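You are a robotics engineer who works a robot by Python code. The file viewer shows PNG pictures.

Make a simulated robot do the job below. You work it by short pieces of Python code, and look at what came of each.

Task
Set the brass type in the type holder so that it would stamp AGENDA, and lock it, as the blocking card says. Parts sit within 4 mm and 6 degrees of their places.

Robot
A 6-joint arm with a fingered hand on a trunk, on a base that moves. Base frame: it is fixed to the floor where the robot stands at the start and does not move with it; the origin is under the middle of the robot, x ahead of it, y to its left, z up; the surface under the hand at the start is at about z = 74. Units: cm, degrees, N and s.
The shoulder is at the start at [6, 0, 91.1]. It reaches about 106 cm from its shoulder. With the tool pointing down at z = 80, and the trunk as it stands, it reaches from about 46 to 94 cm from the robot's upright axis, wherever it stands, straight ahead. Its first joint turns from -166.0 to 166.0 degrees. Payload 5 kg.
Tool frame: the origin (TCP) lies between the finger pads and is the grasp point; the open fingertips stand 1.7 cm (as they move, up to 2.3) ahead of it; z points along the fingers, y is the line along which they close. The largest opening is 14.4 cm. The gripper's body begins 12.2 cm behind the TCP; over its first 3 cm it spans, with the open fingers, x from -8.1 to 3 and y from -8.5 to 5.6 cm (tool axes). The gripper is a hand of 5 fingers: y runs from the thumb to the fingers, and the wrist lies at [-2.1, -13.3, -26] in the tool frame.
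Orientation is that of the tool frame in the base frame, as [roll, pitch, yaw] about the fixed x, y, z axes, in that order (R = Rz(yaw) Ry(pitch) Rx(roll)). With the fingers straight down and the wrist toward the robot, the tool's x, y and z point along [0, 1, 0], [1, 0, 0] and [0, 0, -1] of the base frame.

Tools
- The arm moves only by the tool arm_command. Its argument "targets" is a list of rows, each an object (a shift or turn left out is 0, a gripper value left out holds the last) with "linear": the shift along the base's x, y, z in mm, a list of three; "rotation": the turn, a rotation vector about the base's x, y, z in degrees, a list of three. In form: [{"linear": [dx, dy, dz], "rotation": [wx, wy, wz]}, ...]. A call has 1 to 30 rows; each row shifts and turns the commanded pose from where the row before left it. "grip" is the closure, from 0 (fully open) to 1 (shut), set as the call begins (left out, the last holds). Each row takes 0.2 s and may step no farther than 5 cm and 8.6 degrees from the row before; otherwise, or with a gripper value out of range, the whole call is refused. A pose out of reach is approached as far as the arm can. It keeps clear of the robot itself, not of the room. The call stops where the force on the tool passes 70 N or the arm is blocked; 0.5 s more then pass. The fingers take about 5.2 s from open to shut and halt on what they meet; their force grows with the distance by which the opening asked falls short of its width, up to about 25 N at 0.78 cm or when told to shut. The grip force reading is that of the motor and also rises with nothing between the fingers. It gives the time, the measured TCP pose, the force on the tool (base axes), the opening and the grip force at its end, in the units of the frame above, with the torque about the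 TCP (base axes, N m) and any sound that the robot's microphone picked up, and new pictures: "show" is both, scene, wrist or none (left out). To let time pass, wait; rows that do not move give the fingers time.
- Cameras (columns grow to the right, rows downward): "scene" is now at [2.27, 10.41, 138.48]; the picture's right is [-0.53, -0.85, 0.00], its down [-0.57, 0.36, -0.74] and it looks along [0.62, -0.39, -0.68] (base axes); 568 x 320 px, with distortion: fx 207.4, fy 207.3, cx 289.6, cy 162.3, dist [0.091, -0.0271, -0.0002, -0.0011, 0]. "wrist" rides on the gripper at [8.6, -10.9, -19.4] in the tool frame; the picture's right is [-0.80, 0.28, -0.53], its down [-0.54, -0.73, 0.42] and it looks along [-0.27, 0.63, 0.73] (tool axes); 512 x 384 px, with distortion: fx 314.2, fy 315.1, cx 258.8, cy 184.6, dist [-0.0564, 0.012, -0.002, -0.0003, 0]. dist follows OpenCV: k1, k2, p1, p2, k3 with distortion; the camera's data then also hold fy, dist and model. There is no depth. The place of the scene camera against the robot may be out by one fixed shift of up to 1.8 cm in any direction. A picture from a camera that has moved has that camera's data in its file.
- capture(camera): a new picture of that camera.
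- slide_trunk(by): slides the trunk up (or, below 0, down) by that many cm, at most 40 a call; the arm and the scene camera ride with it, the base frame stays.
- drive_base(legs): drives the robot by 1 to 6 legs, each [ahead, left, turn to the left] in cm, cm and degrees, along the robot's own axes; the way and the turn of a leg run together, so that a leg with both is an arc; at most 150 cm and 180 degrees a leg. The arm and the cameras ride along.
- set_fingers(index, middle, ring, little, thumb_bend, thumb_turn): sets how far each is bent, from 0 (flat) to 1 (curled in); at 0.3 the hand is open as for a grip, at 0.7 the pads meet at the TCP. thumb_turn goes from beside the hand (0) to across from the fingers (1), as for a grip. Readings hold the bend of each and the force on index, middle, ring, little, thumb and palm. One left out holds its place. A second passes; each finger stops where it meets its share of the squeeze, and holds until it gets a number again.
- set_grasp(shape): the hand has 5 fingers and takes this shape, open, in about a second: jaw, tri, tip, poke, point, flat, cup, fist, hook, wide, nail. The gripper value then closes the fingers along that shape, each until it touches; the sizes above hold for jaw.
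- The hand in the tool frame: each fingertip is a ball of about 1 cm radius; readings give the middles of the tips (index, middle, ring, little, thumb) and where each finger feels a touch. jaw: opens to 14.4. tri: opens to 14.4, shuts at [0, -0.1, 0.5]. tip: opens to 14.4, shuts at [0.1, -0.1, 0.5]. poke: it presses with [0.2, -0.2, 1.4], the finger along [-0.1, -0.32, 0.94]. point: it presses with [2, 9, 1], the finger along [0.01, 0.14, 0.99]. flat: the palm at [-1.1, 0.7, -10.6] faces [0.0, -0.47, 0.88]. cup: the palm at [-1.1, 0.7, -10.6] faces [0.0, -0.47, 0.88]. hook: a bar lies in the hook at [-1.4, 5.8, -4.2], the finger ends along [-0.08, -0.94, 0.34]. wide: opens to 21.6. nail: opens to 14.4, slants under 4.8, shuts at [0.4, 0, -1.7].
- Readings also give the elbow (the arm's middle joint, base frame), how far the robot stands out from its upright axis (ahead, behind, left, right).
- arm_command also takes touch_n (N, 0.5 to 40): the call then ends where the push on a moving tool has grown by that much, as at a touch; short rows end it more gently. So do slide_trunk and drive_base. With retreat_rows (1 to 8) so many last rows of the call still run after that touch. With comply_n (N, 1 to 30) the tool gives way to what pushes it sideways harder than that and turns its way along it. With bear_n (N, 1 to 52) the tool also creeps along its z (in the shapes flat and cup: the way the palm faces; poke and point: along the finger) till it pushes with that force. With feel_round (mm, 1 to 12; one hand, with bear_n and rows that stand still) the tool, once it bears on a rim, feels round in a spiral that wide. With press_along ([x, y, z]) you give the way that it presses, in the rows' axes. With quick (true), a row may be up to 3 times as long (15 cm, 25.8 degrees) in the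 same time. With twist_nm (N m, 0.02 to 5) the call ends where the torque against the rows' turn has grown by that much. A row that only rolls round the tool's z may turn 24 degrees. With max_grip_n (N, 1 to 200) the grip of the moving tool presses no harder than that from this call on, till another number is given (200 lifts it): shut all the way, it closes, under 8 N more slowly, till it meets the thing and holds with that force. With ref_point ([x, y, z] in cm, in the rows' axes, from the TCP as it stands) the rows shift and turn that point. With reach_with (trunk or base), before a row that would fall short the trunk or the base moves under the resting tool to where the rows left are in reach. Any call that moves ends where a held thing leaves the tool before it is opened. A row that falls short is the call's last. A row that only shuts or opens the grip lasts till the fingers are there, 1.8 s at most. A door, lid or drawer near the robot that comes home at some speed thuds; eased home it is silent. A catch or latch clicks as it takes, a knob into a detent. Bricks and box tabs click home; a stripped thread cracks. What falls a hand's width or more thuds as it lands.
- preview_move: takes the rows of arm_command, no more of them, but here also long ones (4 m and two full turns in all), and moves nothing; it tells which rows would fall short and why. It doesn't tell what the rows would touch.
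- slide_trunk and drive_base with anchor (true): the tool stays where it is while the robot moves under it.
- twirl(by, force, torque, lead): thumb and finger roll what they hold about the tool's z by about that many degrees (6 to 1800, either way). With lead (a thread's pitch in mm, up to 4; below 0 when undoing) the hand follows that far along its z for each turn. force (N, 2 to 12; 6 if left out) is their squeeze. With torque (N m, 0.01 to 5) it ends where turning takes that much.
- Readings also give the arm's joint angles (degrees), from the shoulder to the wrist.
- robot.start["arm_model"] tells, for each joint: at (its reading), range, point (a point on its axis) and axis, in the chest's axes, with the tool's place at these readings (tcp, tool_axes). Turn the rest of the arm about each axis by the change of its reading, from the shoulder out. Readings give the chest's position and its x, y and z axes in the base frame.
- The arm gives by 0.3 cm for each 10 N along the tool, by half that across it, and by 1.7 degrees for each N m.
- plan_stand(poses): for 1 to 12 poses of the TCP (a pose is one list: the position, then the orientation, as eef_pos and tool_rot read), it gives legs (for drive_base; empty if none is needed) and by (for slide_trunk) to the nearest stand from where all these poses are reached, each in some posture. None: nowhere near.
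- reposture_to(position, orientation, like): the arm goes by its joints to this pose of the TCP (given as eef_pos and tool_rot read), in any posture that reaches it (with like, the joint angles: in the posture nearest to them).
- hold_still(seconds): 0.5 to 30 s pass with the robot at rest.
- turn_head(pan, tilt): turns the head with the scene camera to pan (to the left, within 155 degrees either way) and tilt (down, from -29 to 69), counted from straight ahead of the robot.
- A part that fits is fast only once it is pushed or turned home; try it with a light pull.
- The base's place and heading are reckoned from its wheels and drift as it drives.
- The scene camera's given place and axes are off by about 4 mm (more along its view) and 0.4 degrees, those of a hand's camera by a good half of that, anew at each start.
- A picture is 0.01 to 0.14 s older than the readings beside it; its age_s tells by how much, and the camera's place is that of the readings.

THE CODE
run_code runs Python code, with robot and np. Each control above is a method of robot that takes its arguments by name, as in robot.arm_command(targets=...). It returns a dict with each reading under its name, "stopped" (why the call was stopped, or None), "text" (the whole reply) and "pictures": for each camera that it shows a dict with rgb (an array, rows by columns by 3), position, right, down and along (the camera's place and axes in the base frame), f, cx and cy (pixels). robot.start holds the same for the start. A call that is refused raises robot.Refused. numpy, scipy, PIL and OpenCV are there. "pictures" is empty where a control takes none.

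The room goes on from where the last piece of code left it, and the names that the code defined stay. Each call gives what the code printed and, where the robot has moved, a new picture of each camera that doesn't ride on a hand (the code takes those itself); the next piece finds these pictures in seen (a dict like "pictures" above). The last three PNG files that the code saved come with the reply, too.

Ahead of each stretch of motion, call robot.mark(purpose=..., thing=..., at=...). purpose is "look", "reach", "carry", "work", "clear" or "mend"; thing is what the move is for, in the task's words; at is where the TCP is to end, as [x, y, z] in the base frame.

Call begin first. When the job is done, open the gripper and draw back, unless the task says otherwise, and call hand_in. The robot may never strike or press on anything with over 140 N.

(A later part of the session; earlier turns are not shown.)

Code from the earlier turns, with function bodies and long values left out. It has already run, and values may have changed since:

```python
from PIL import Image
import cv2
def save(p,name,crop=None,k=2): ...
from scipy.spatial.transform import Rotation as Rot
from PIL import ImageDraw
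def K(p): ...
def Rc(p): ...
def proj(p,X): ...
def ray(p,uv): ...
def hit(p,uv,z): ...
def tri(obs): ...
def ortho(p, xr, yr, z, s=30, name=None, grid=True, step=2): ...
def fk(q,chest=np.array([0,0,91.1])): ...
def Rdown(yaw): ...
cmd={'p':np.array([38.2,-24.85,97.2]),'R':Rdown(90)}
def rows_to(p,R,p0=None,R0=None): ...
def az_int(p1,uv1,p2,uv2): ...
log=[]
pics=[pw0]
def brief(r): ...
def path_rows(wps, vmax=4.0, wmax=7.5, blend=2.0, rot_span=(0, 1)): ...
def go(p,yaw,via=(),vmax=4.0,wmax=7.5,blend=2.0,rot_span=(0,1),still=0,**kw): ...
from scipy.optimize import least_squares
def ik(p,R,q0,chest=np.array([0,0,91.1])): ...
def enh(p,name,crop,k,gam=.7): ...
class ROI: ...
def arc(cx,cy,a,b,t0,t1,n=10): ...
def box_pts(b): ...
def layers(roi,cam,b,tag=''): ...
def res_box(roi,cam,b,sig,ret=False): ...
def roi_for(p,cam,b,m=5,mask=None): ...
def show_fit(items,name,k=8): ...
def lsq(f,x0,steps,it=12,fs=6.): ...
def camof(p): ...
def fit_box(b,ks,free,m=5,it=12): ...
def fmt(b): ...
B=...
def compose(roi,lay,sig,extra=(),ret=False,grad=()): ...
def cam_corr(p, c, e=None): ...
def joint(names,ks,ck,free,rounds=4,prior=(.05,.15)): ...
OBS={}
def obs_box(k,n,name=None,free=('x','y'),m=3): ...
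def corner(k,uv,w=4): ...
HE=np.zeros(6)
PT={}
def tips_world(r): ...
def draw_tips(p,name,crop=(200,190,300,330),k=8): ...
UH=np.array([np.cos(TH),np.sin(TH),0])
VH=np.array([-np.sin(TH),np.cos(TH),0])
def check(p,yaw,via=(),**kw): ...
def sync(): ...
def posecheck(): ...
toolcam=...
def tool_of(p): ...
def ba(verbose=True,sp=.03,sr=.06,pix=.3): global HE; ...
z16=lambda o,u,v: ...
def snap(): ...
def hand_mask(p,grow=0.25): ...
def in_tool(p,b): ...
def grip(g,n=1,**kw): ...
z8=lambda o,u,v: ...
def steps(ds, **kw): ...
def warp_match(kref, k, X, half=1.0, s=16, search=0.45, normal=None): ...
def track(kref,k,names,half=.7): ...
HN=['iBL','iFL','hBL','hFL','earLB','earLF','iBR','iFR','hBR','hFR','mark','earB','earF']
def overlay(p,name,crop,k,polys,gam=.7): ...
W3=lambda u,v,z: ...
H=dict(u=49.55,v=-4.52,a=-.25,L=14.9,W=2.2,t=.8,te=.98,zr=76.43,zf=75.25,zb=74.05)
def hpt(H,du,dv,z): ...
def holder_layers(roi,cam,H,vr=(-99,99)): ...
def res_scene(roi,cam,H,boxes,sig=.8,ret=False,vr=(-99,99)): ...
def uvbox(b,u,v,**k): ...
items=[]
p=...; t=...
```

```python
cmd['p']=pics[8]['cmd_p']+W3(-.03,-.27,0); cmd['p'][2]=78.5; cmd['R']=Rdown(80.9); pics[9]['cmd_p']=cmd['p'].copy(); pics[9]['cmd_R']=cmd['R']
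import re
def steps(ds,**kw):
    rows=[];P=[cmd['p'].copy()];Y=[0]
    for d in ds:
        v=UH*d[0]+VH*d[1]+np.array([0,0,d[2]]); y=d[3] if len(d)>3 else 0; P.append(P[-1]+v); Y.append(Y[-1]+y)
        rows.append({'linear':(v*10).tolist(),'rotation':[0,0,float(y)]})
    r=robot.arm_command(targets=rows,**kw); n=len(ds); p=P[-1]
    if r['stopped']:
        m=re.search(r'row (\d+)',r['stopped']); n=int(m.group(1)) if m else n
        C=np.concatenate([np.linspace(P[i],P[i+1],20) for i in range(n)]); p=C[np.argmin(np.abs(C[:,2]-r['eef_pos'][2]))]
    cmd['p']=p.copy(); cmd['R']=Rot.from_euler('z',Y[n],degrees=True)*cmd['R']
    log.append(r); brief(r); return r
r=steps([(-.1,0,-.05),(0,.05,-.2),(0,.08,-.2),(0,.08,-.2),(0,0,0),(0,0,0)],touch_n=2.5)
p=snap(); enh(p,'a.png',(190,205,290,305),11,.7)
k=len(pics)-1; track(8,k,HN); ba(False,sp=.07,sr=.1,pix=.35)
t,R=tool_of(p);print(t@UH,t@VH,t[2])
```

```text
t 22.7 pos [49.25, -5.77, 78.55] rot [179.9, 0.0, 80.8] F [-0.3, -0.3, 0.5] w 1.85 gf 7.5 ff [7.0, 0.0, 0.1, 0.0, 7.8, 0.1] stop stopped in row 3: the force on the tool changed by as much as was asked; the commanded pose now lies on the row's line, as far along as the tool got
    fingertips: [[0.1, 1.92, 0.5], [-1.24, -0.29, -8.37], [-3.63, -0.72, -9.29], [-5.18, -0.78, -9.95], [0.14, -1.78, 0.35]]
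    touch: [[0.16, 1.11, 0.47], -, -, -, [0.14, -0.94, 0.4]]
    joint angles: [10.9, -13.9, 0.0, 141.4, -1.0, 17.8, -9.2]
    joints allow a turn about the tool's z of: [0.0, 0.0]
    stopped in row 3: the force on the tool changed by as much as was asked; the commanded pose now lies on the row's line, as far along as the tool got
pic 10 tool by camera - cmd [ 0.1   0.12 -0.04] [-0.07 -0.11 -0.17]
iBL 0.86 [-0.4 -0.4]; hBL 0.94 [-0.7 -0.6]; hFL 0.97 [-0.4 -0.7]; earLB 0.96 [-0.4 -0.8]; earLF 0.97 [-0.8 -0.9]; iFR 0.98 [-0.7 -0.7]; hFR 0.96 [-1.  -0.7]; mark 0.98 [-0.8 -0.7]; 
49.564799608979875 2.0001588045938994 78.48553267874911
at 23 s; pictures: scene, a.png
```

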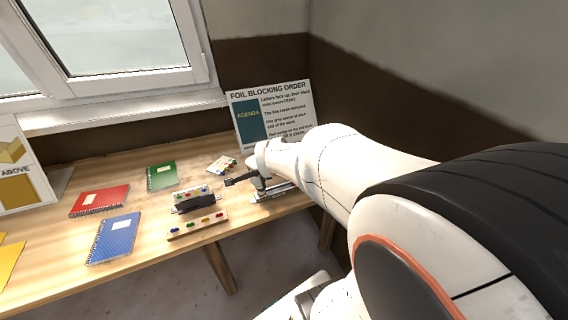

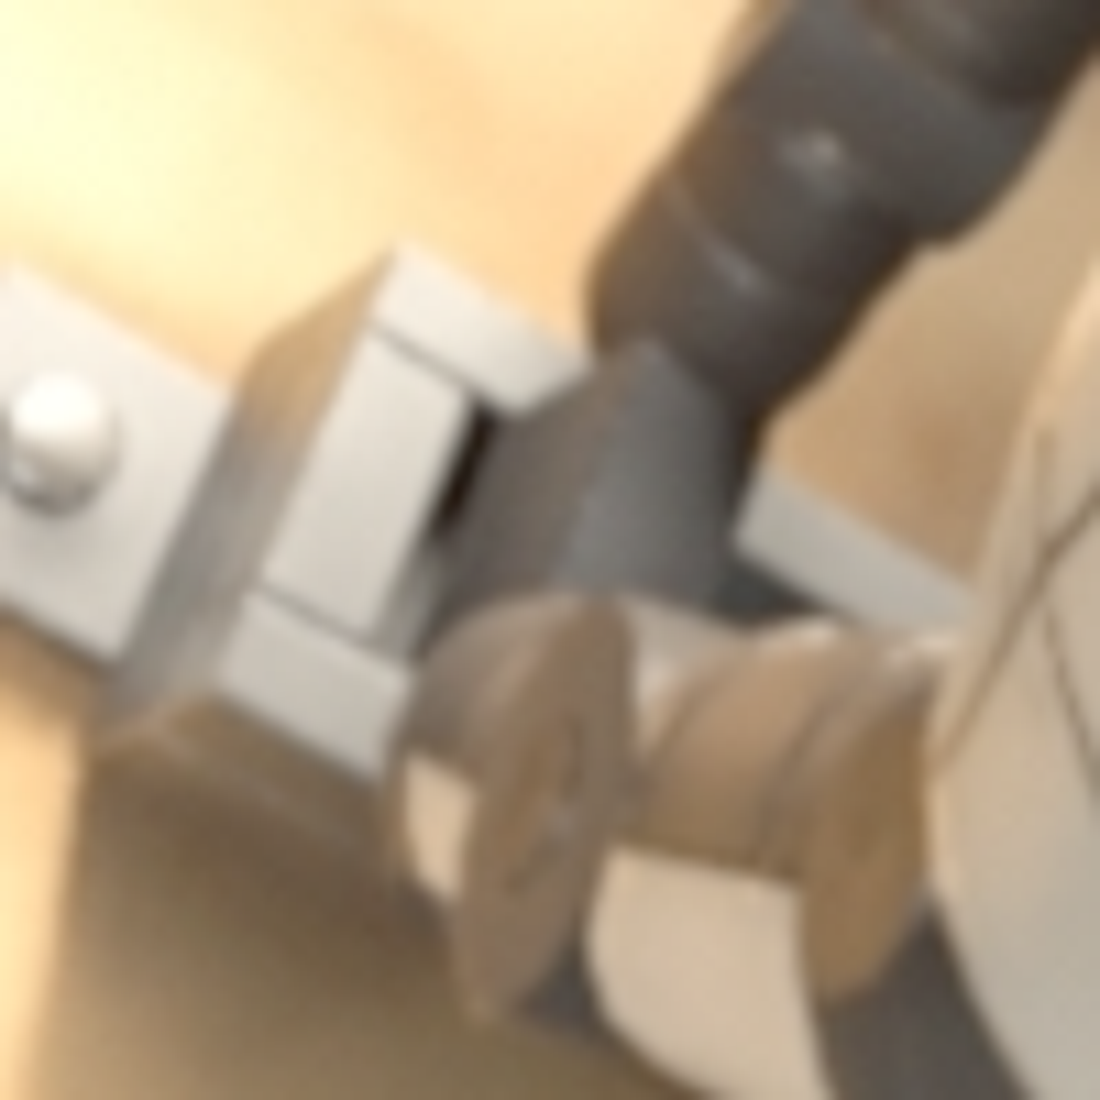

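```python
def where(ref=8):
    p=snap(); k=len(pics)-1; track(ref,k,HN); ba(False,sp=.07,sr=.1,pix=.35)
    t,R=tool_of(p); print('tool u,v,z',round(t@UH,2),round(t@VH,2),round(t[2],2),'yaw',round(np.degrees(np.arctan2(R[0,1],-R[1,1])),1)); return p
robot.mark(purpose='mend',thing='grey spacer',at=[49.2,-5.6,77.8])
r=steps([(0,0,.2),(-.1,.03,0),(0,0,0),(0,0,0)])
p=where(); enh(p,'a.png',(190,205,290,305),11,.7)
```

```text
t 23.7 pos [49.18, -5.77, 78.57] rot [179.9, 0.1, 80.7] F [-0.7, 0.0, 0.7] w 1.85 gf 8.1 ff [7.3, 0.0, 0.0, 0.1, 7.3, 0.0] stop None
    mean force: [-0.01, 0.05, -0.13]
    fingertips: [[0.1, 1.92, 0.5], [-1.24, -0.29, -8.37], [-3.63, -0.72, -9.29], [-5.18, -0.78, -9.95], [0.14, -1.81, 0.34]]
    touch: [[0.07, 1.07, 0.44], -, -, -, [0.15, -0.99, 0.41]]
    joint angles: [10.8, -14.3, 0.0, 141.5, -1.4, 18.2, -9.0]
    joints allow a turn about the tool's z of: [0.0, 0.0]
pic 11 tool by camera - cmd [0.03 0.08 0.02] [-0.06 -0.17 -0.15]
iBL 0.84 [0.7 0.2]; hBL 0.95 [ 0.6 -0.2]; hFL 0.96 [ 0.6 -0. ]; earLB 0.97 [ 0.4 -0.4]; earLF 0.97 [ 0.3 -0.3]; iFR 0.98 [0.8 0.2]; hFR 0.95 [0.5 0.2]; mark 0.98 [0.7 0.1]; 
tool u,v,z 49.43 2.04 78.67 yaw 80.8
at 24 s; pictures: scene, a.png
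```

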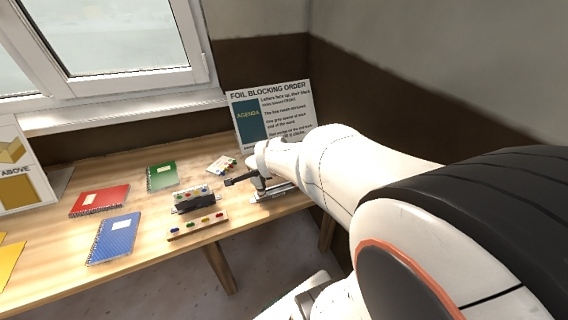

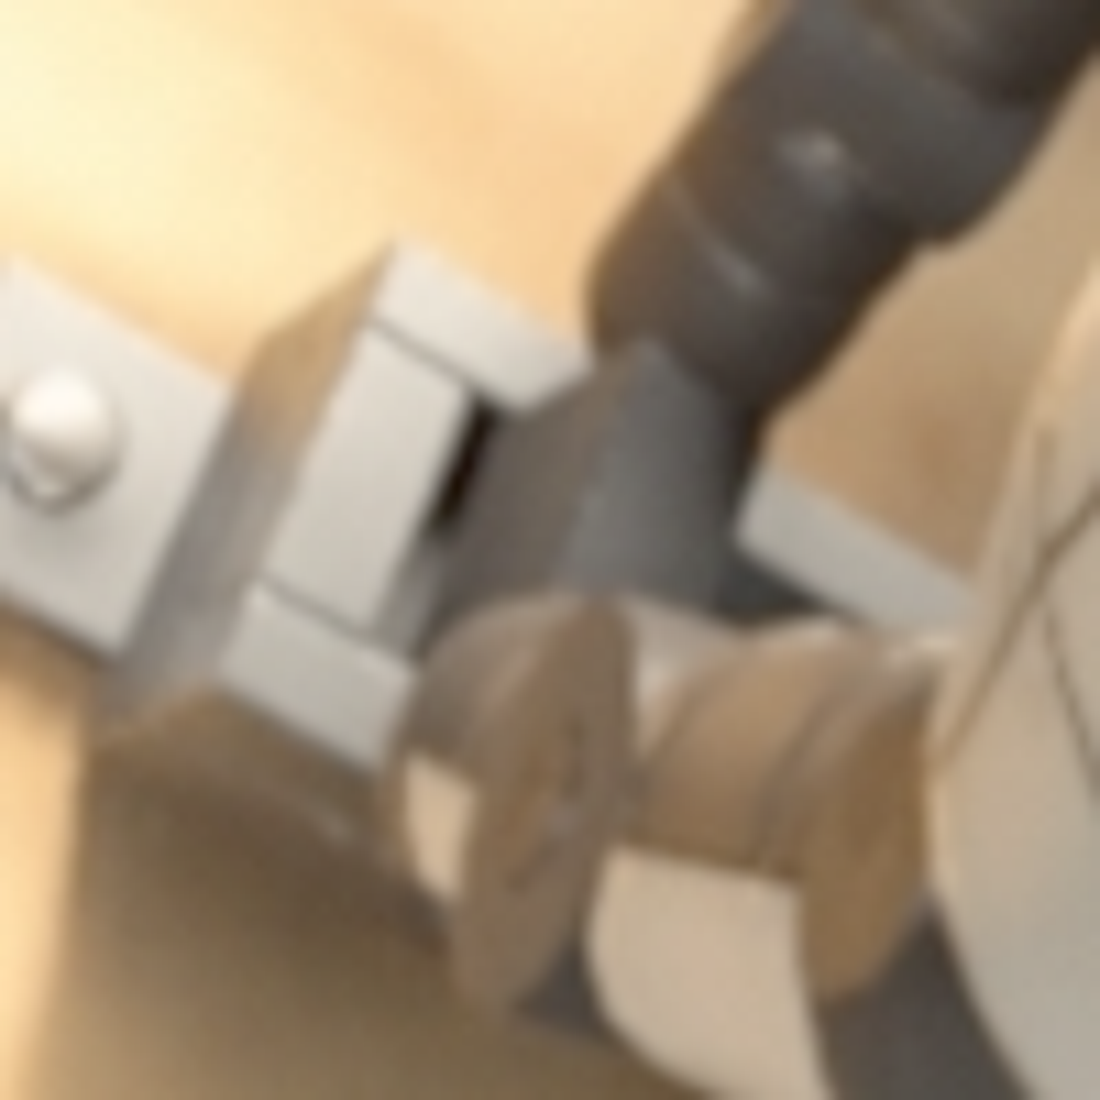

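```python
robot.mark(purpose='carry',thing='grey spacer',at=[49.2,-5.6,77.8])
r=steps([(0,0,-.2),(0,0,-.2),(0,.1,-.2),(0,.12,-.2),(0,0,0),(0,0,0)],touch_n=2.5)
p=where(); enh(p,'a.png',(190,205,290,305),11,.7)
```

```text
t 24.9 pos [49.22, -5.79, 78.31] rot [179.9, 0.1, 80.7] F [0.2, -0.3, -0.2] w 1.85 gf 8.2 ff [7.2, 0.1, 0.0, 0.0, 7.3, 0.0] stop stopped in row 3: the force on the tool changed by as much as was asked; the commanded pose now lies on the row's line, as far along as the tool got
    fingertips: [[0.1, 1.92, 0.5], [-1.24, -0.29, -8.37], [-3.63, -0.72, -9.29], [-5.18, -0.78, -9.95], [0.14, -1.81, 0.34]]
    touch: [[0.13, 1.1, 0.53], -, -, -, [0.08, -0.97, 0.4]]
    joint angles: [10.8, -13.9, 0.0, 141.6, -1.1, 17.6, -9.0]
    joints allow a turn about the tool's z of: [0.0, 0.0]
    stopped in row 3: the force on the tool changed by as much as was asked; the commanded pose now lies on the row's line, as far along as the tool got
pic 12 tool by camera - cmd [0.1  0.19 0.16] [-0.12 -0.27 -0.15]
iBL 0.85 [-0.5 -0.8]; hBL 0.94 [-0.9 -0.9]; hFL 0.95 [-0.7 -0.7]; earLB 0.94 [-0.7 -1.3]; earLF 0.97 [-0.9 -1.2]; iFR 0.97 [-0.2 -0.6]; hFR 0.92 [-0.5 -1.1]; mark 0.98 [-0.3 -0.6]; 
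tool u,v,z 49.47 2.07 78.43 yaw 80.7
at 25 s; pictures: scene, a.png
```

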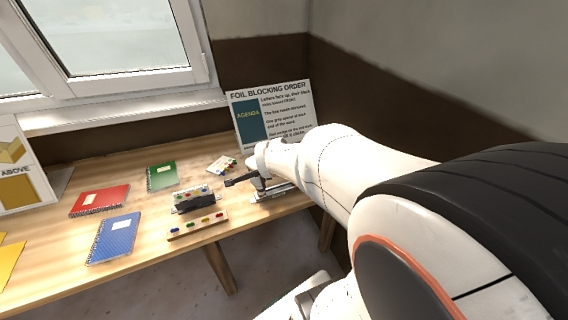

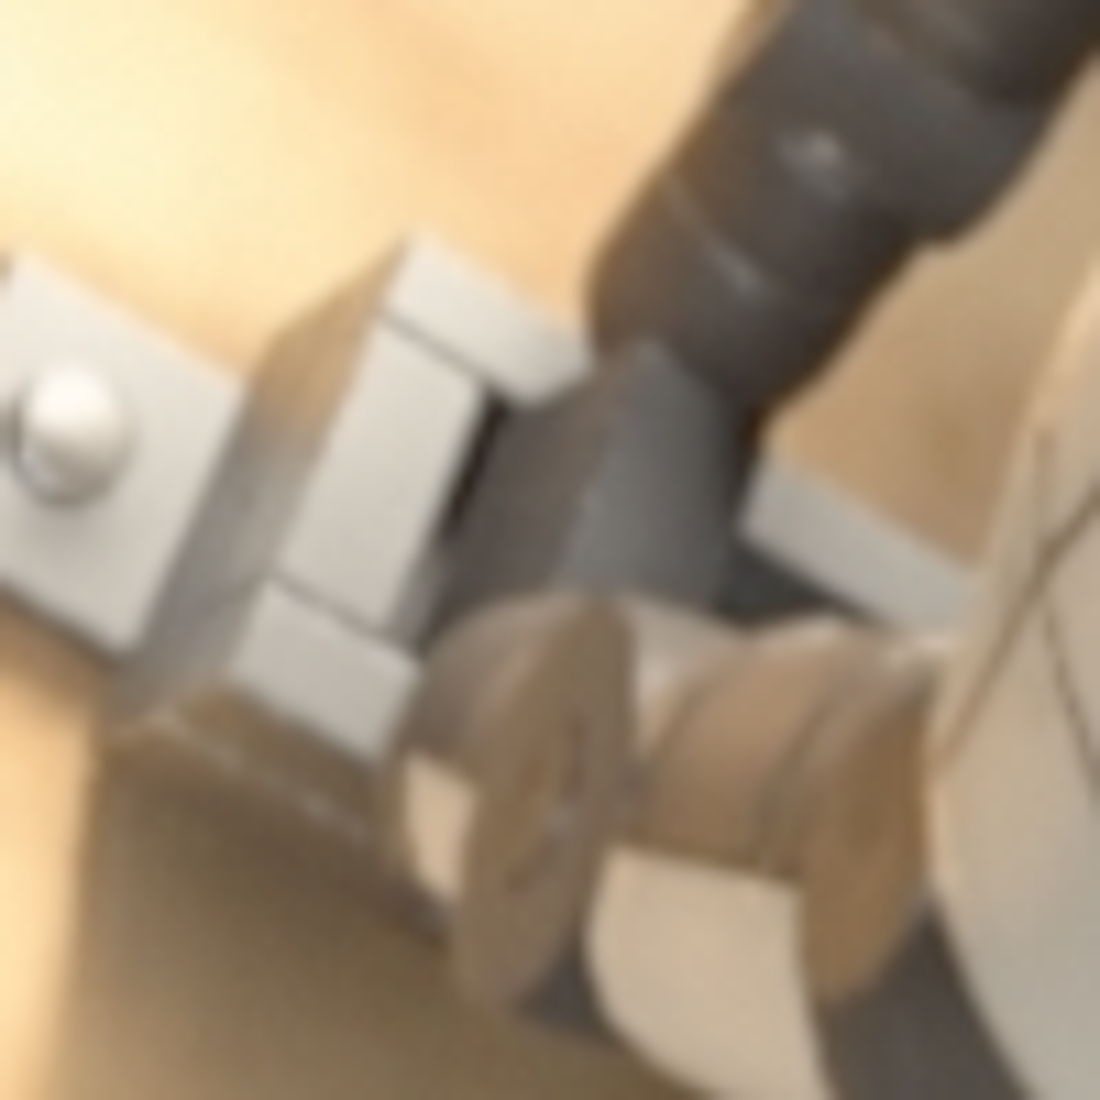

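```python
from scipy.ndimage import map_coordinates
def sample(p,X,cam=None):
    uv=proj(cam or camof(p),X.reshape(-1,3)); g=(np.asarray(p['rgb']).astype(float)/255)**2.2
    return map_coordinates(g.mean(-1),[uv[:,1],uv[:,0]],order=3).reshape(X.shape[:-1])
def seams(p,vs=(3.2,3.7),u0=49.55):
    out=[]
    for s in (-1,1):
        us=u0+s*1.1+np.linspace(-.35,.35,71); pr=sample(p,np.array([[W3(u,v,76.43) for v in np.linspace(*vs,12)] for u in us])).mean(1)
        f=lambda x: x[0]+x[1]*(us-us.mean())-x[2]*np.exp(-.5*((us-x[3])/x[4])**2)-pr
        out.append(least_squares(f,[pr.max(),0,np.ptp(pr),us[pr.argmin()],.08]).x[3])
    return np.array(out)
for k in range(8,13):
    s=seams(pics[k]); t,R=tool_of(pics[k]); print(k,s.round(3),'W',(s[1]-s[0]).round(3),'centre',s.mean().round(3),'tool',round(t@UH,3),round(t[2],3), 'read',np.array(pics[k]['r']['eef_pos'])@UH)
print({n:(round(PT[n]@UH,2),round(PT[n]@VH,2),round(PT[n][2],2)) for n in HN})
# spacer in tool axes: rectify on its left face plane and on its top plane
tc=cam_corr(toolcam,HE)
def rect(p,cam,O,A,Bv,ar,br,s=120):
    a=np.arange(ar[0],ar[1],1/s);b=np.arange(br[0],br[1],1/s); X=O+a[None,:,None]*A+b[:,None,None]*Bv
    uv=proj(cam,X.reshape(-1,3)).reshape(len(b),len(a),2).astype('float32'); im=cv2.remap(np.asarray(p['rgb']).astype('float32'),uv[...,0],uv[...,1],cv2.INTER_CUBIC)
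    im=Image.fromarray((255*np.clip(im/im.max(),0,1)**.7).astype('uint8')); d=ImageDraw.Draw(im)
    for x in np.arange(np.ceil(ar[0]*2)/2,ar[1],.5):
        d.text(((x-ar[0])*s-8,0),f'{x:g}',fill=(0,255,255))
        for y in np.arange(np.ceil(br[0]*2)/2,br[1],.5):
            c,r_=(x-ar[0])*s,(y-br[0])*s; d.line([c-3,r_,c+3,r_],fill=(0,255,255));d.line([c,r_-3,c,r_+3],fill=(0,255,255)); d.text((0,r_-5),f'{y:g}',fill=(0,255,255))
    return im
def hcat(ims,name):
    o=Image.new('RGB',(sum(i.width for i in ims),max(i.height for i in ims))); x=0
    for i in ims: o.paste(i,(x,0)); x+=i.width
    o.save(name)
I3=np.eye(3)
hcat([rect(pics[k],tc,np.array([0,0,2.1]),I3[0],I3[1],(-1,2),(-2,2.5)) for k in (6,8,9,12)],'a.png')
hcat([rect(pics[k],tc,np.array([0,0,.05]),I3[0],I3[1],(-1.2,1.8),(-2,2.5)) for k in (6,7,8,12)],'b.png')
```

```text
8 [48.53 50.7 ] W 2.161 centre 49.616 tool 49.543 79.727 read 49.5341617977532
9 [48.55 50.71] W 2.163 centre 49.628 tool 49.565 78.53 read 49.54989714239701
10 [48.55 50.7 ] W 2.158 centre 49.626 tool 49.566 78.504 read 49.54627763759267
11 [48.53 50.7 ] W 2.17 centre 49.617 tool 49.429 78.677 read 49.47713945375101
12 [48.53 50.71] W 2.172 centre 49.62 tool 49.466 78.433 read 49.51977567667562
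{'iBL': (np.float64(50.68), np.float64(2.97), np.float64(76.43)), 'iFL': (np.float64(48.59), np.float64(2.98), np.float64(76.33)), 'hBL': (np.float64(51.43), np.float64(3.97), np.float64(76.45)), 'hFL': (np.float64(47.82), np.float64(3.88), np.float64(76.15)), 'earLB': (np.float64(50.71), np.float64(6.16), np.float64(74.32)), 'earLF': (np.float64(48.41), np.float64(6.15), np.float64(74.25)), 'iBR': (np.float64(50.6), np.float64(-11.94), np.float64(76.43)), 'iFR': (np.float64(48.43), np.float64(-11.91), np.float64(76.44)), 'hBR': (np.float64(51.42), np.float64(-12.91), np.float64(76.4)), 'hFR': (np.float64(47.62), np.float64(-12.85), np.float64(76.44)), 'mark': (np.float64(47.93), np.float64(-11.2), np.float64(76.53)), 'earB': (np.float64(50.71), np.float64(-15.11), np.float64(74.21)), 'earF': (np.float64(48.26), np.float64(-15.08), np.float64(74.35))}
at 25 s; pictures: a.png, b.png
```

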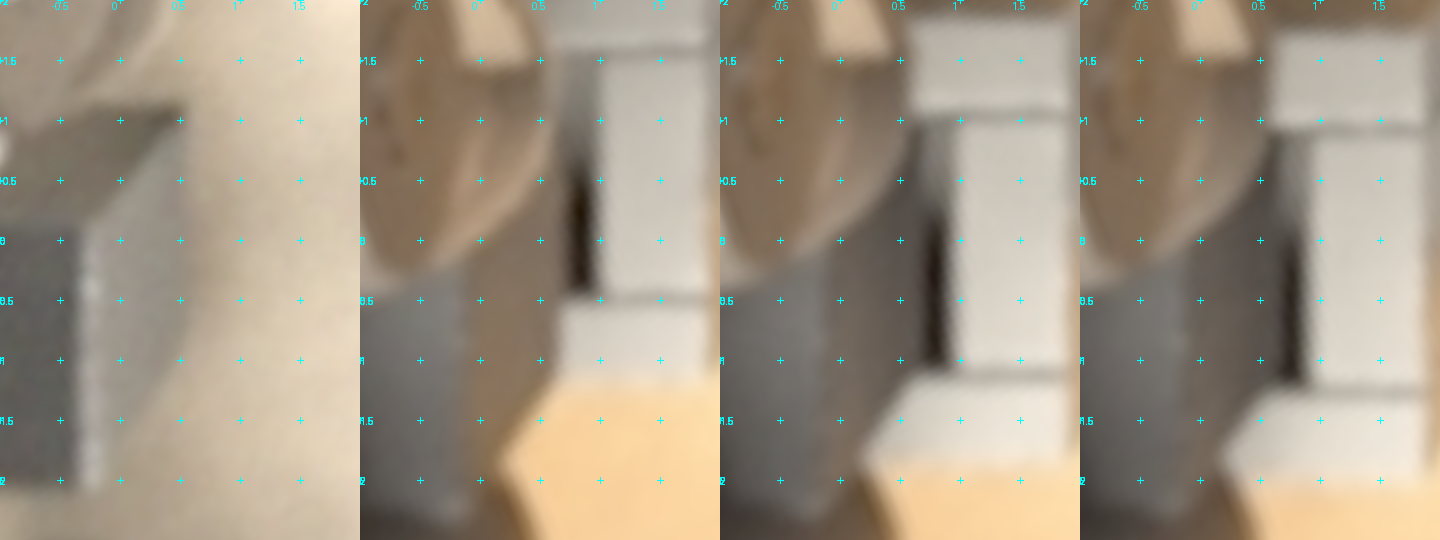

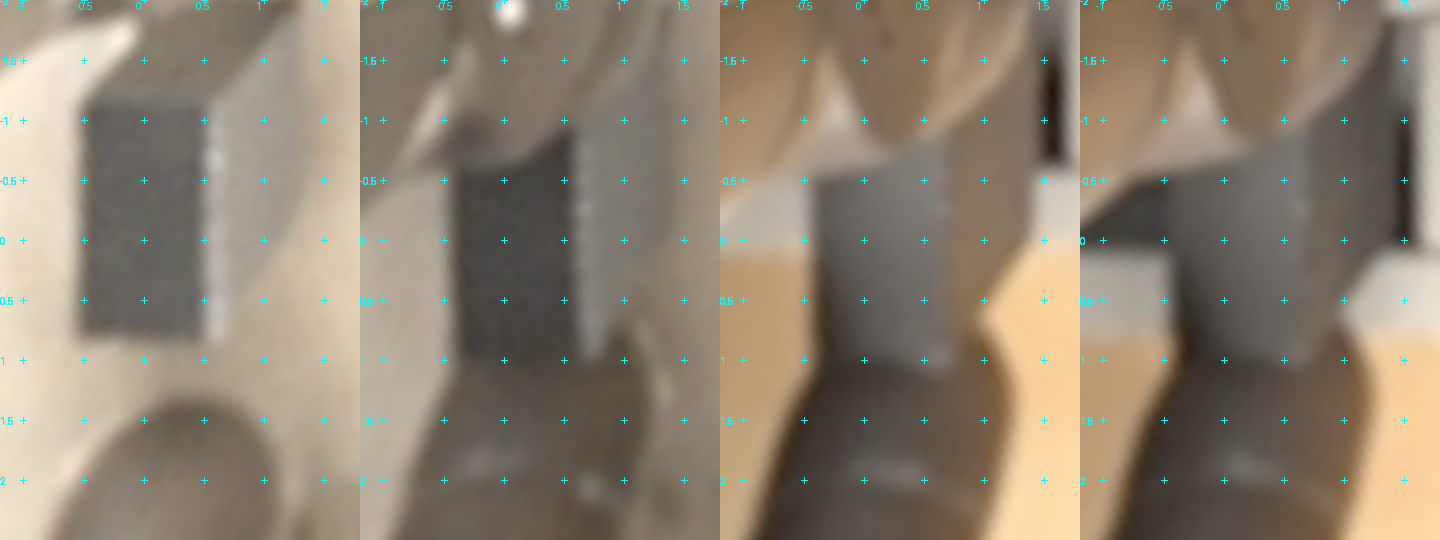

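```python
r=steps([(0,0,-.1),(0,0,-.1)]+[(0,0,0)]*3); print(r['moment'])
p=where(); print(seams(p)); hcat([rect(pics[k],tc,np.array([0,0,2.1]),I3[0],I3[1],(-1,2),(-2,2.5)) for k in (12,13)],'a.png')
```

```text
t 25.9 pos [49.19, -5.8, 78.11] rot [179.9, 0.1, 80.7] F [0.4, -0.3, -0.8] w 1.85 gf 8.2 ff [7.4, 0.1, 0.1, 0.0, 7.2, 0.1] stop None
    mean force: [0.17, -0.29, -0.38]
    fingertips: [[0.1, 1.92, 0.5], [-1.24, -0.29, -8.37], [-3.63, -0.72, -9.29], [-5.18, -0.78, -9.95], [0.14, -1.81, 0.34]]
    touch: [[0.07, 1.24, 0.54], -, -, -, [0.13, -1.02, 0.35]]
    joint angles: [10.9, -13.6, 0.0, 141.8, -0.7, 17.0, -9.1]
    joints allow a turn about the tool's z of: [0.0, 0.0]
[0.02, -0.04, 0.03]
pic 13 tool by camera - cmd [0.12 0.06 0.  ] [-0.14 -0.12 -0.23]
iBL 0.9 [ 0.4 -0.3]; hBL 0.93 [ 0.1 -0.3]; hFL 0.97 [ 0.3 -0.5]; earLB 0.94 [ 0.1 -0.3]; earLF 0.97 [ 0.1 -0.5]; iFR 0.97 [ 0.3 -0.1]; hFR 0.91 [-0.   0.1]; mark 0.98 [ 0.1 -0.2]; 
tool u,v,z 49.51 2.02 78.1 yaw 80.7
[48.55 50.71]
at 26 s; pictures: scene, a.png
```

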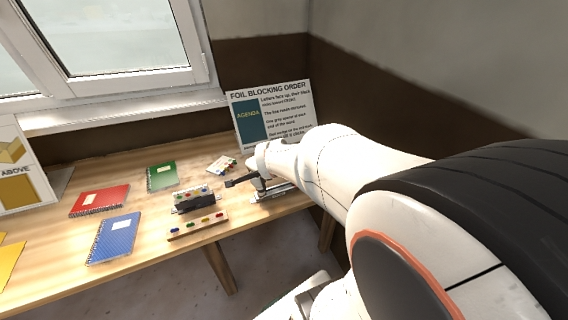

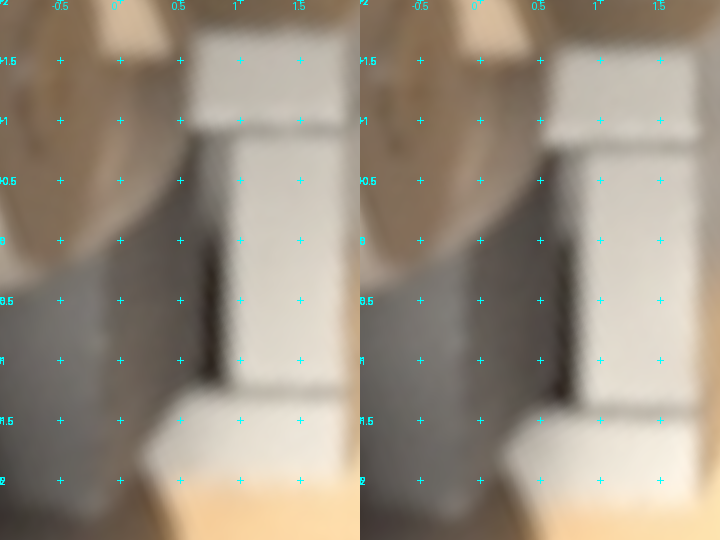

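```python
r=steps([(0,.13,-.17),(0,.12,-.17),(0,0,0),(0,0,0)]); 
if abs(r['mean force'][2])<4:
    robot.mark(purpose='clear',thing='grey spacer',at=[49.2,-5.6,81])
    r=grip(0.80)
p=where(); enh(p,'a.png',(190,205,290,305),11,.7)
```

```text
t 26.8 pos [49.23, -5.67, 78.0] rot [179.9, 0.3, 80.9] F [0.0, -1.1, 2.8] w 1.87 gf 8.1 ff [9.4, 0.0, 0.0, 0.1, 9.8, 0.1] stop None
    mean force: [0.14, -1.63, 3.63]
    fingertips: [[0.1, 1.92, 0.5], [-1.24, -0.29, -8.37], [-3.63, -0.72, -9.29], [-5.18, -0.78, -9.95], [-0.04, -1.81, 0.4]]
    touch: [[0.03, 1.45, 0.79], -, -, -, [0.01, -1.08, 0.66]]
    joint angles: [10.5, -13.5, 0.0, 141.9, -1.6, 16.6, -7.9]
    joints allow a turn about the tool's z of: [0.0, 0.0]
t 29.1 pos [49.25, -5.64, 77.96] rot [179.9, 0.1, 80.8] F [-0.1, 0.0, 0.8] w 2.81 gf 0.1 ff [0.1, 0.0, 0.1, 0.0, 0.1, 0.1] stop None
    mean force: [-0.18, -0.03, 0.8]
    fingertips: [[0.08, 2.35, 0.57], [-1.16, -0.5, -7.77], [-3.56, -1.02, -8.41], [-5.16, -0.95, -9.51], [0.03, -2.5, 0.34]]
    joint angles: [10.5, -13.4, 0.0, 141.9, -1.4, 16.6, -7.9]
    joints allow a turn about the tool's z of: [0.0, 0.0]
pic 14 tool by camera - cmd [0.06 0.01 0.25] [-0.07 -0.17 -0.08]
iBL 0.9 [ 0.5 -0.2]; iFL 0.88 [0.8 0.6]; hBL 0.96 [0.2 0.1]; hFL 0.96 [0.3 0.1]; earLB 0.95 [0.3 0. ]; earLF 0.98 [0.2 0. ]; iFR 0.98 [0.5 0.1]; hFR 0.91 [0.2 0.1]; mark 0.98 [ 0.3 -0. ]; 
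tool u,v,z 49.47 2.23 78.01 yaw 80.8
at 29 s; pictures: scene, a.png
```

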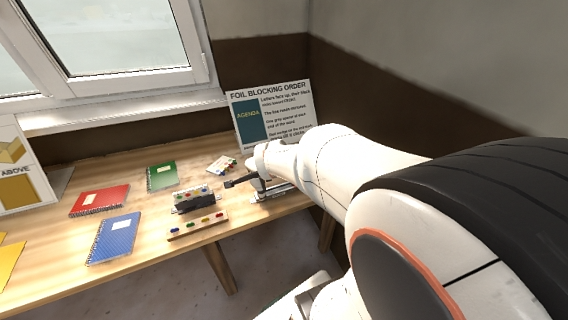

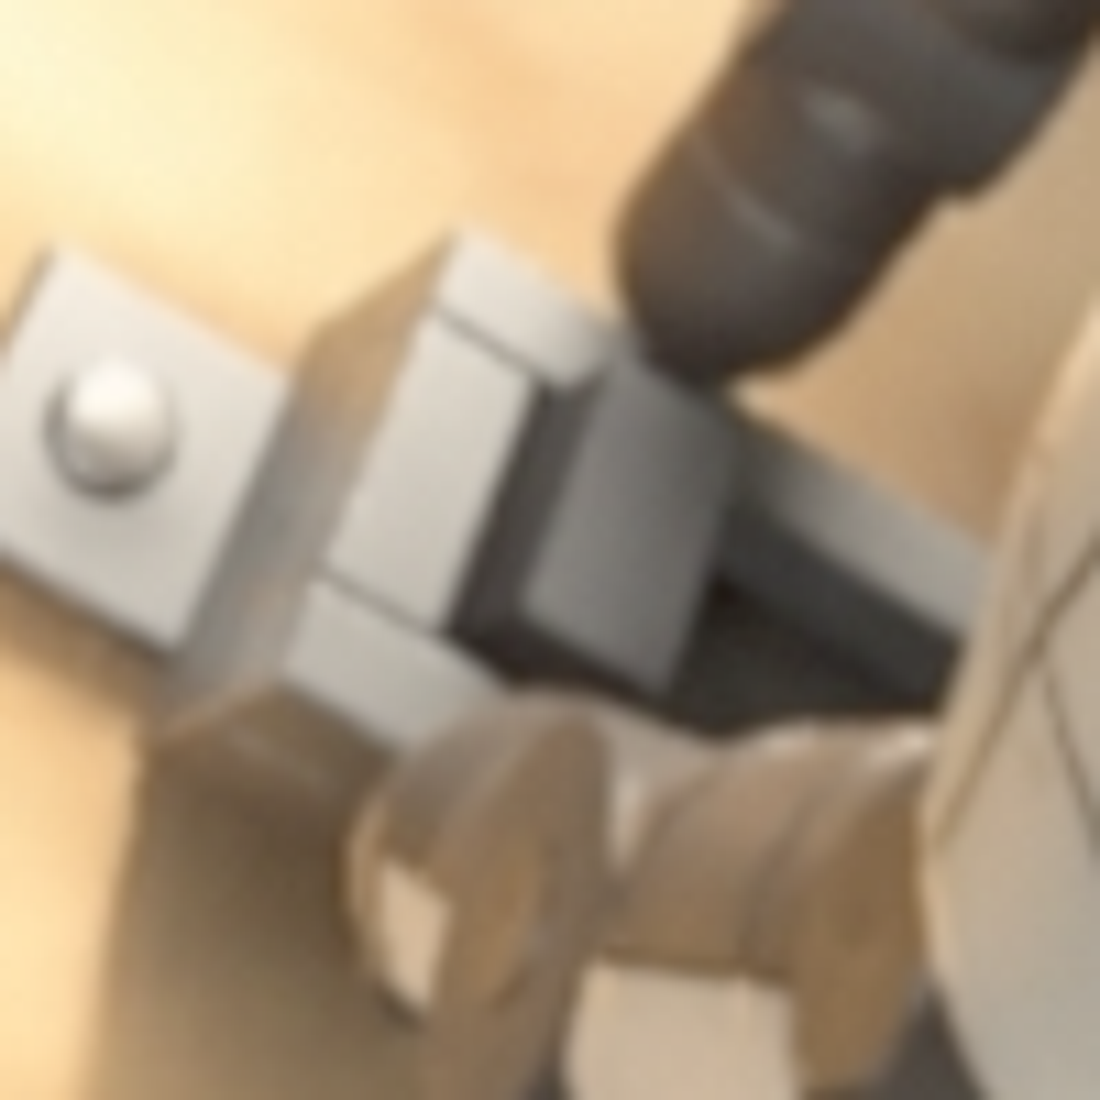

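```python
sync()
H.update(u=49.57,a=-.38,v=-4.48,W=2.16,t=.8)
print(fmt(B['A1']));print(fmt(B['A2']))
for k,uv in ((4,(150/3,374/3)),(4,(890/3,448/3)),(1,(818/3,1020/3)),(1,(793/3,1148/3)),(5,(1308/3,1060/3))): X=hit(camof(pics[k]),uv,74.05); print('table edge',X@UH,X@VH)
for uv in ((403/3,1150/3),(470/3,1045/3)): print('wall',hit(camof(pics[0]),uv,0)@VH)
a=B['A1']; tgt=np.array([a['x']-1.0,a['y']+.05,79.3]); via=[cmd['p']+[0,0,3.5],tgt+[-1,3,2]]
check(tgt,a['phi']-90,via=via,rot_span=(.08,.85))
robot.mark(purpose='reach',thing='brass type A',at=[a['x'],a['y'],77.1])
r=go(tgt,a['phi']-90,via=via,rot_span=(.08,.85),blend=1.5,wmax=6.5,still=1)
p=snap(); k=len(pics)-1; enh(p,'a.png',(100,100,400,350),5,.8)
items=[]
for n in ('A1','A2','E','D','S2b'):
    b,e,it=obs_box(k,n,free=('x','y','phi')); print(n,fmt(b),round(e,1),in_tool(p,b)); items+=it
show_fit(items,'b.png',6)
```

```text
d=2.09 z0=74.62 z1=77.05 sig=0.80 gh=0.03 ma=0.20 mb=0.26 gr=0.15 nk=0.62 x=56.17 y=-36.97 phi=88.19 w=1.90
d=1.96 z0=74.56 z1=76.95 sig=0.80 gh=0.03 ma=0.14 mb=0.21 gr=0.15 nk=0.62 x=57.23 y=-40.83 phi=86.44 w=1.80
table edge 75.55898849647767 -38.2319522692586
table edge 47.11918679170884 -38.09286665382496
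table edge 60.687597718265906 -38.40795767838805
table edge 56.153963087735775 -38.29538824353495
table edge 41.001281699845634 -38.22081288207703
wall -39.363776561564826
wall -39.37951274822059
15 rows; every row is in reach
 q end [ 26.  20. 101. -61.  60.  76.] max step [ 3.  4.  5. 10.  5. 14.] min q5 17.0 wall gap (joint axes, hand) [19.45  4.41]
t 33.6 pos [55.44, -36.99, 79.46] rot [179.8, 0.2, -1.7] F [0.1, -0.3, 1.0] w 2.86 gf 0.0 ff [0.1, 0.0, 0.0, 0.0, 0.0, 0.1] stop None
    fingertips: [[0.08, 2.35, 0.57], [-1.24, -0.63, -6.78], [-3.52, -0.99, -7.82], [-5.12, -1.24, -8.78], [0.03, -2.5, 0.34]]
    joint angles: [26.2, 20.1, 0.0, 100.3, -60.6, 60.6, 75.1]
    joints allow a turn about the tool's z of: [100.0, -40.0]
pic 15 tool by camera - cmd [0.46 0.04 0.26] [-0.08  0.12  0.02]
A1 d=2.09 z0=74.62 z1=77.05 sig=0.80 gh=0.03 ma=0.20 mb=0.26 gr=0.15 nk=0.62 x=56.29 y=-36.88 phi=87.53 w=1.90 10.7 (array([ 0.66, -0.03,  2.52]), np.float64(-0.6768119475680123))
A2 d=1.96 z0=74.56 z1=76.95 sig=0.80 gh=0.03 ma=0.14 mb=0.21 gr=0.15 nk=0.62 x=57.39 y=-40.72 phi=89.52 w=1.80 12.2 (array([1.88, 3.78, 2.61]), np.float64(1.3183137858536895))
E d=2.02 z0=74.72 z1=77.07 sig=0.80 gh=0.03 ma=0.20 mb=0.26 gr=0.15 nk=0.62 x=61.10 y=-40.87 phi=-31.30 w=1.46 9.8 (array([5.6 , 3.81, 2.49]), np.float64(60.49426675638051))
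D d=1.96 z0=74.68 z1=77.06 sig=0.80 gh=0.03 ma=0.21 mb=0.23 gr=0.15 nk=0.62 x=63.29 y=-31.34 phi=177.04 w=1.57 7.6 (array([ 7.48, -5.79,  2.48]), np.float64(88.83308471907935))
S2b x=59.96 y=-33.34 phi=24.94 d=2.07 w=1.15 z0=74.72 z1=76.87 sig=0.80 12.2 (array([ 4.22, -3.68,  2.68]), np.float64(-63.26228632685954))
at 34 s; pictures: scene, a.png, b.png
```

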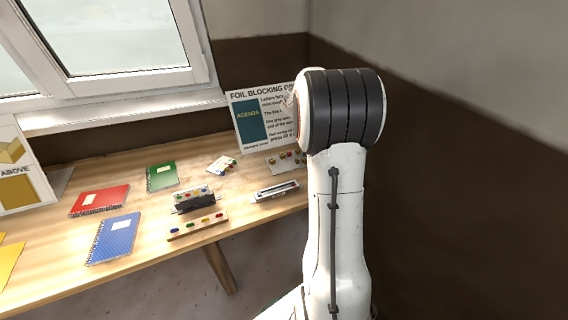

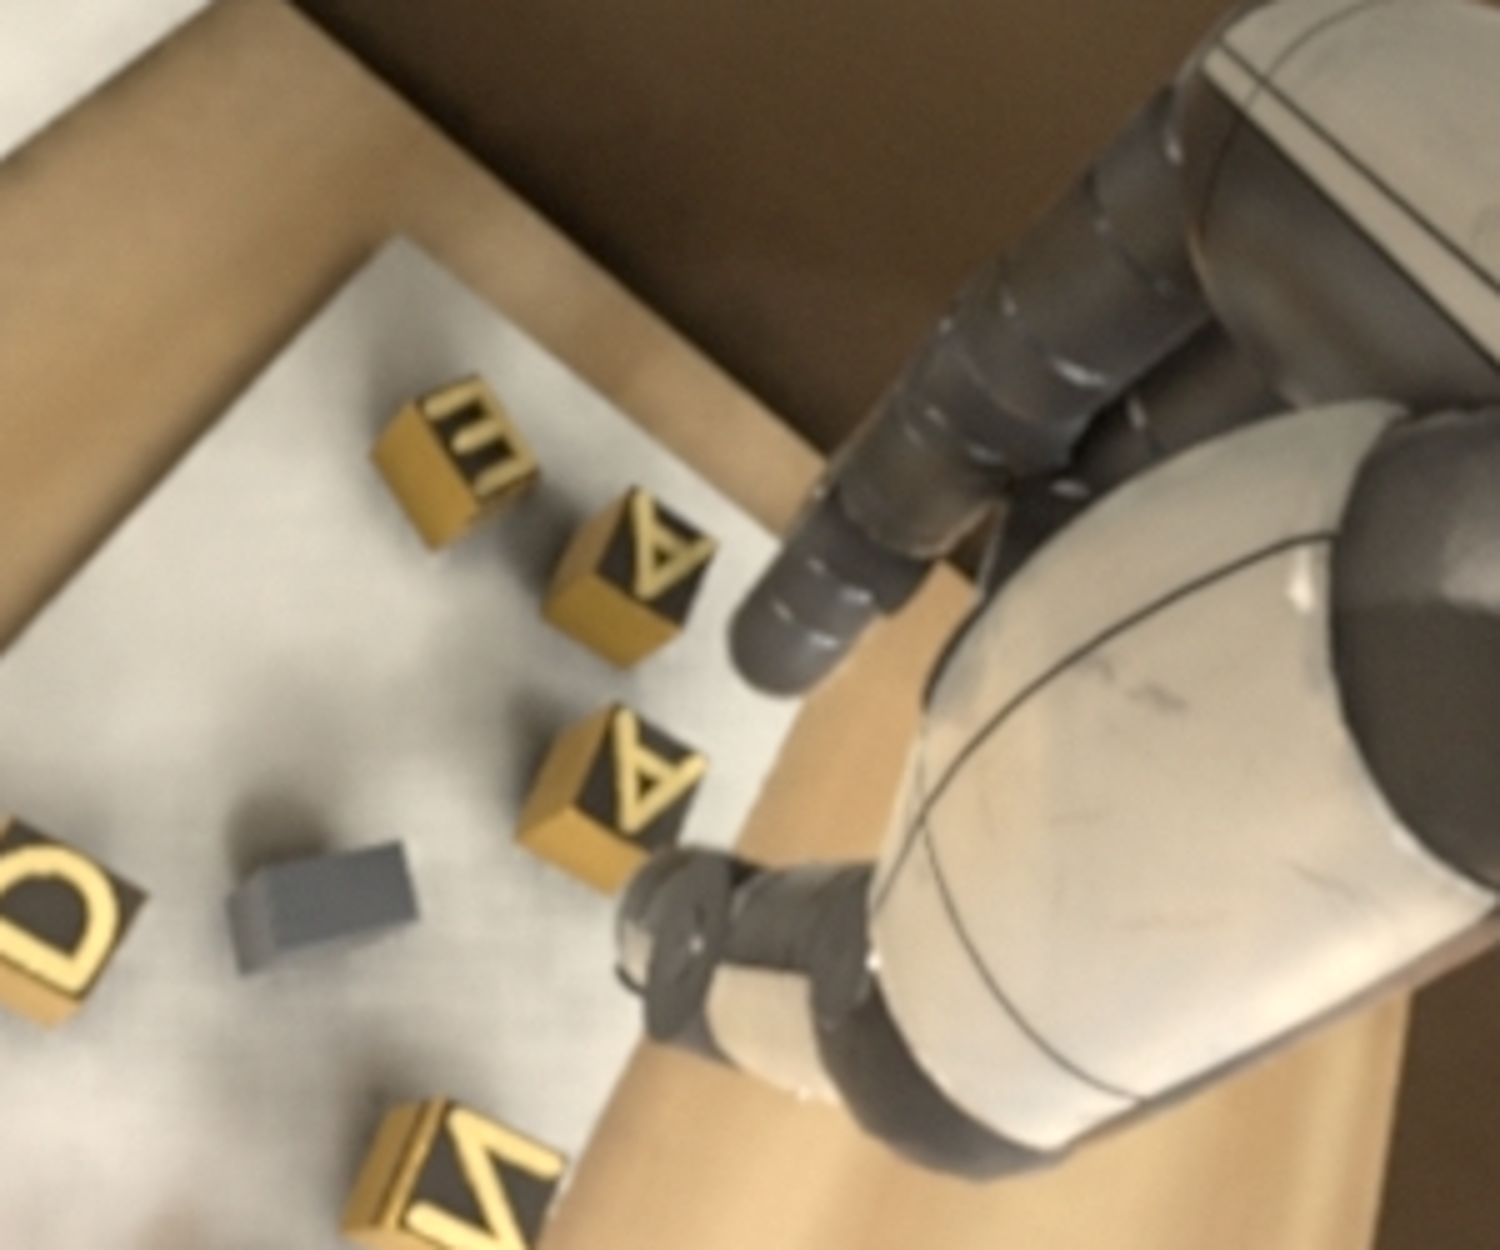

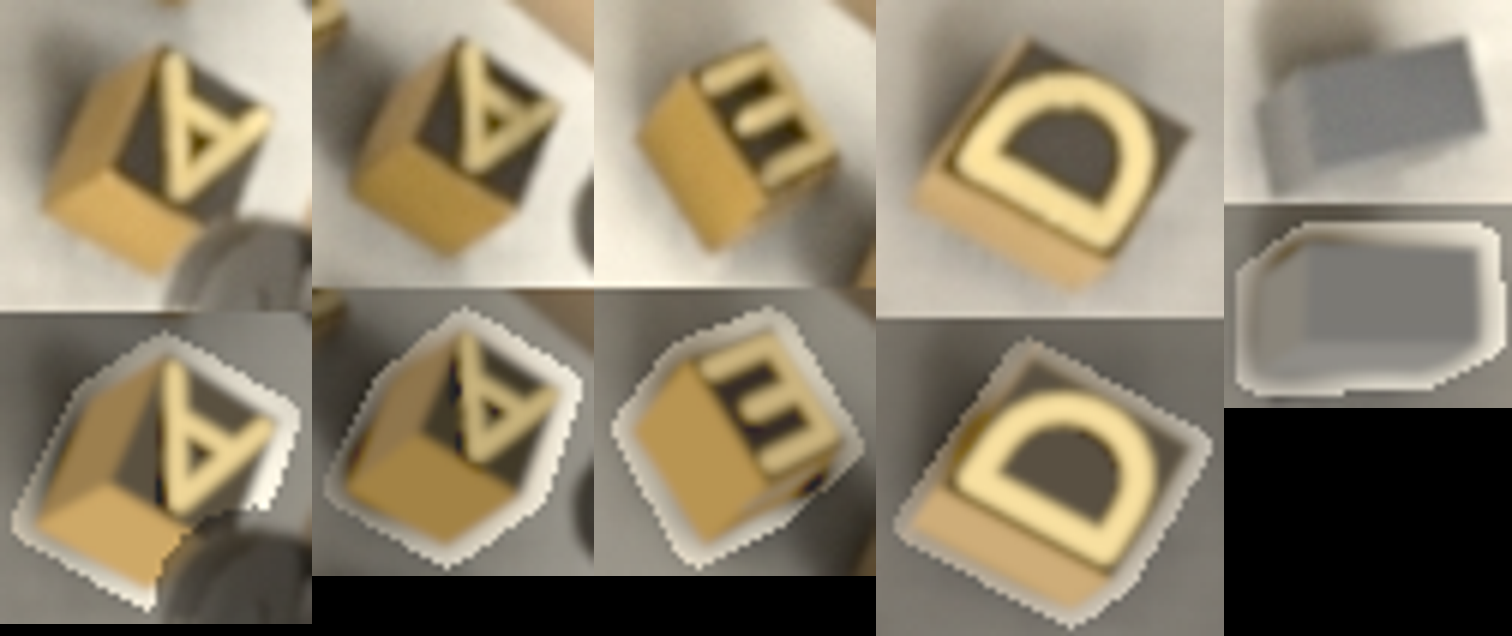

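```python
del OBS[(15,'S2b')]
cmd['p']=cmd['p']+[.25,-.05,.1]
def tsteps(ds,**kw):
    # rows along the hand's level x and y, and the world's z
    y=cmd['R'].as_matrix()[:,1].copy(); y[2]=0; y/=np.linalg.norm(y); x=np.array([-y[1],y[0],0])
    out=[]
    for d in ds:
        v=x*d[0]+y*d[1]; out.append((v@UH,v@VH,d[2])+tuple(d[3:]))
    return steps(out,**kw)
r=tsteps([(0,-.08,-.6,-.5),(0,0,-.7),(0,0,-.6),(.05,0,-.4),(.28,0,-.15),(0,0,0),(0,0,0)],grip=0.823,touch_n=6)
p=snap(); k=len(pics)-1; enh(p,'a.png',(180,170,310,320),7,.7)
items=[]
for n in ('A1','A2','E'):
    b,e,it=fit_box(B[n],[k],['x','y','phi'],m=3); print(n,fmt(b),round(e,1),in_tool(p,b)); items+=it
```

```text
t 35.7 pos [55.66, -36.82, 76.9] rot [179.9, 0.2, -2.2] F [-1.0, 0.7, 0.1] w 2.86 gf 0.0 ff [0.3, 0.0, 0.1, 0.0, 0.0, 0.0] stop None
    mean force: [-0.16, 0.18, 0.17]
    fingertips: [[0.25, 2.26, 0.5], [-1.45, -0.56, -6.62], [-3.52, -0.99, -7.82], [-5.23, -1.21, -8.7], [-0.04, -2.39, 0.41]]
    touch: [[1.17, 2.86, -0.32], -, -, -, -]
    joint angles: [26.0, 22.3, 0.0, 101.2, -61.7, 58.5, 79.1]
    joints allow a turn about the tool's z of: [100.0, -40.0]
pic 16 tool by camera - cmd [-0.21 -0.05 -0.1 ] [-0.06  0.23 -0.  ]
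A1 d=2.09 z0=74.62 z1=77.05 sig=0.80 gh=0.03 ma=0.20 mb=0.26 gr=0.15 nk=0.62 x=56.09 y=-36.99 phi=87.73 w=1.90 12.9 (array([ 0.55,  0.01, -0.2 ]), np.float64(0.04191452268472062))
A2 d=1.96 z0=74.56 z1=76.95 sig=0.80 gh=0.03 ma=0.14 mb=0.21 gr=0.15 nk=0.62 x=57.46 y=-40.83 phi=82.82 w=1.80 16.4 (array([ 2.07,  3.8 , -0.11]), np.float64(-4.861955218878279))
E d=2.02 z0=74.72 z1=77.07 sig=0.80 gh=0.03 ma=0.20 mb=0.26 gr=0.15 nk=0.62 x=60.89 y=-40.94 phi=-31.65 w=1.46 8.7 (array([ 5.51,  3.77, -0.24]), np.float64(60.668980022571276))
at 36 s; pictures: scene, a.png
```

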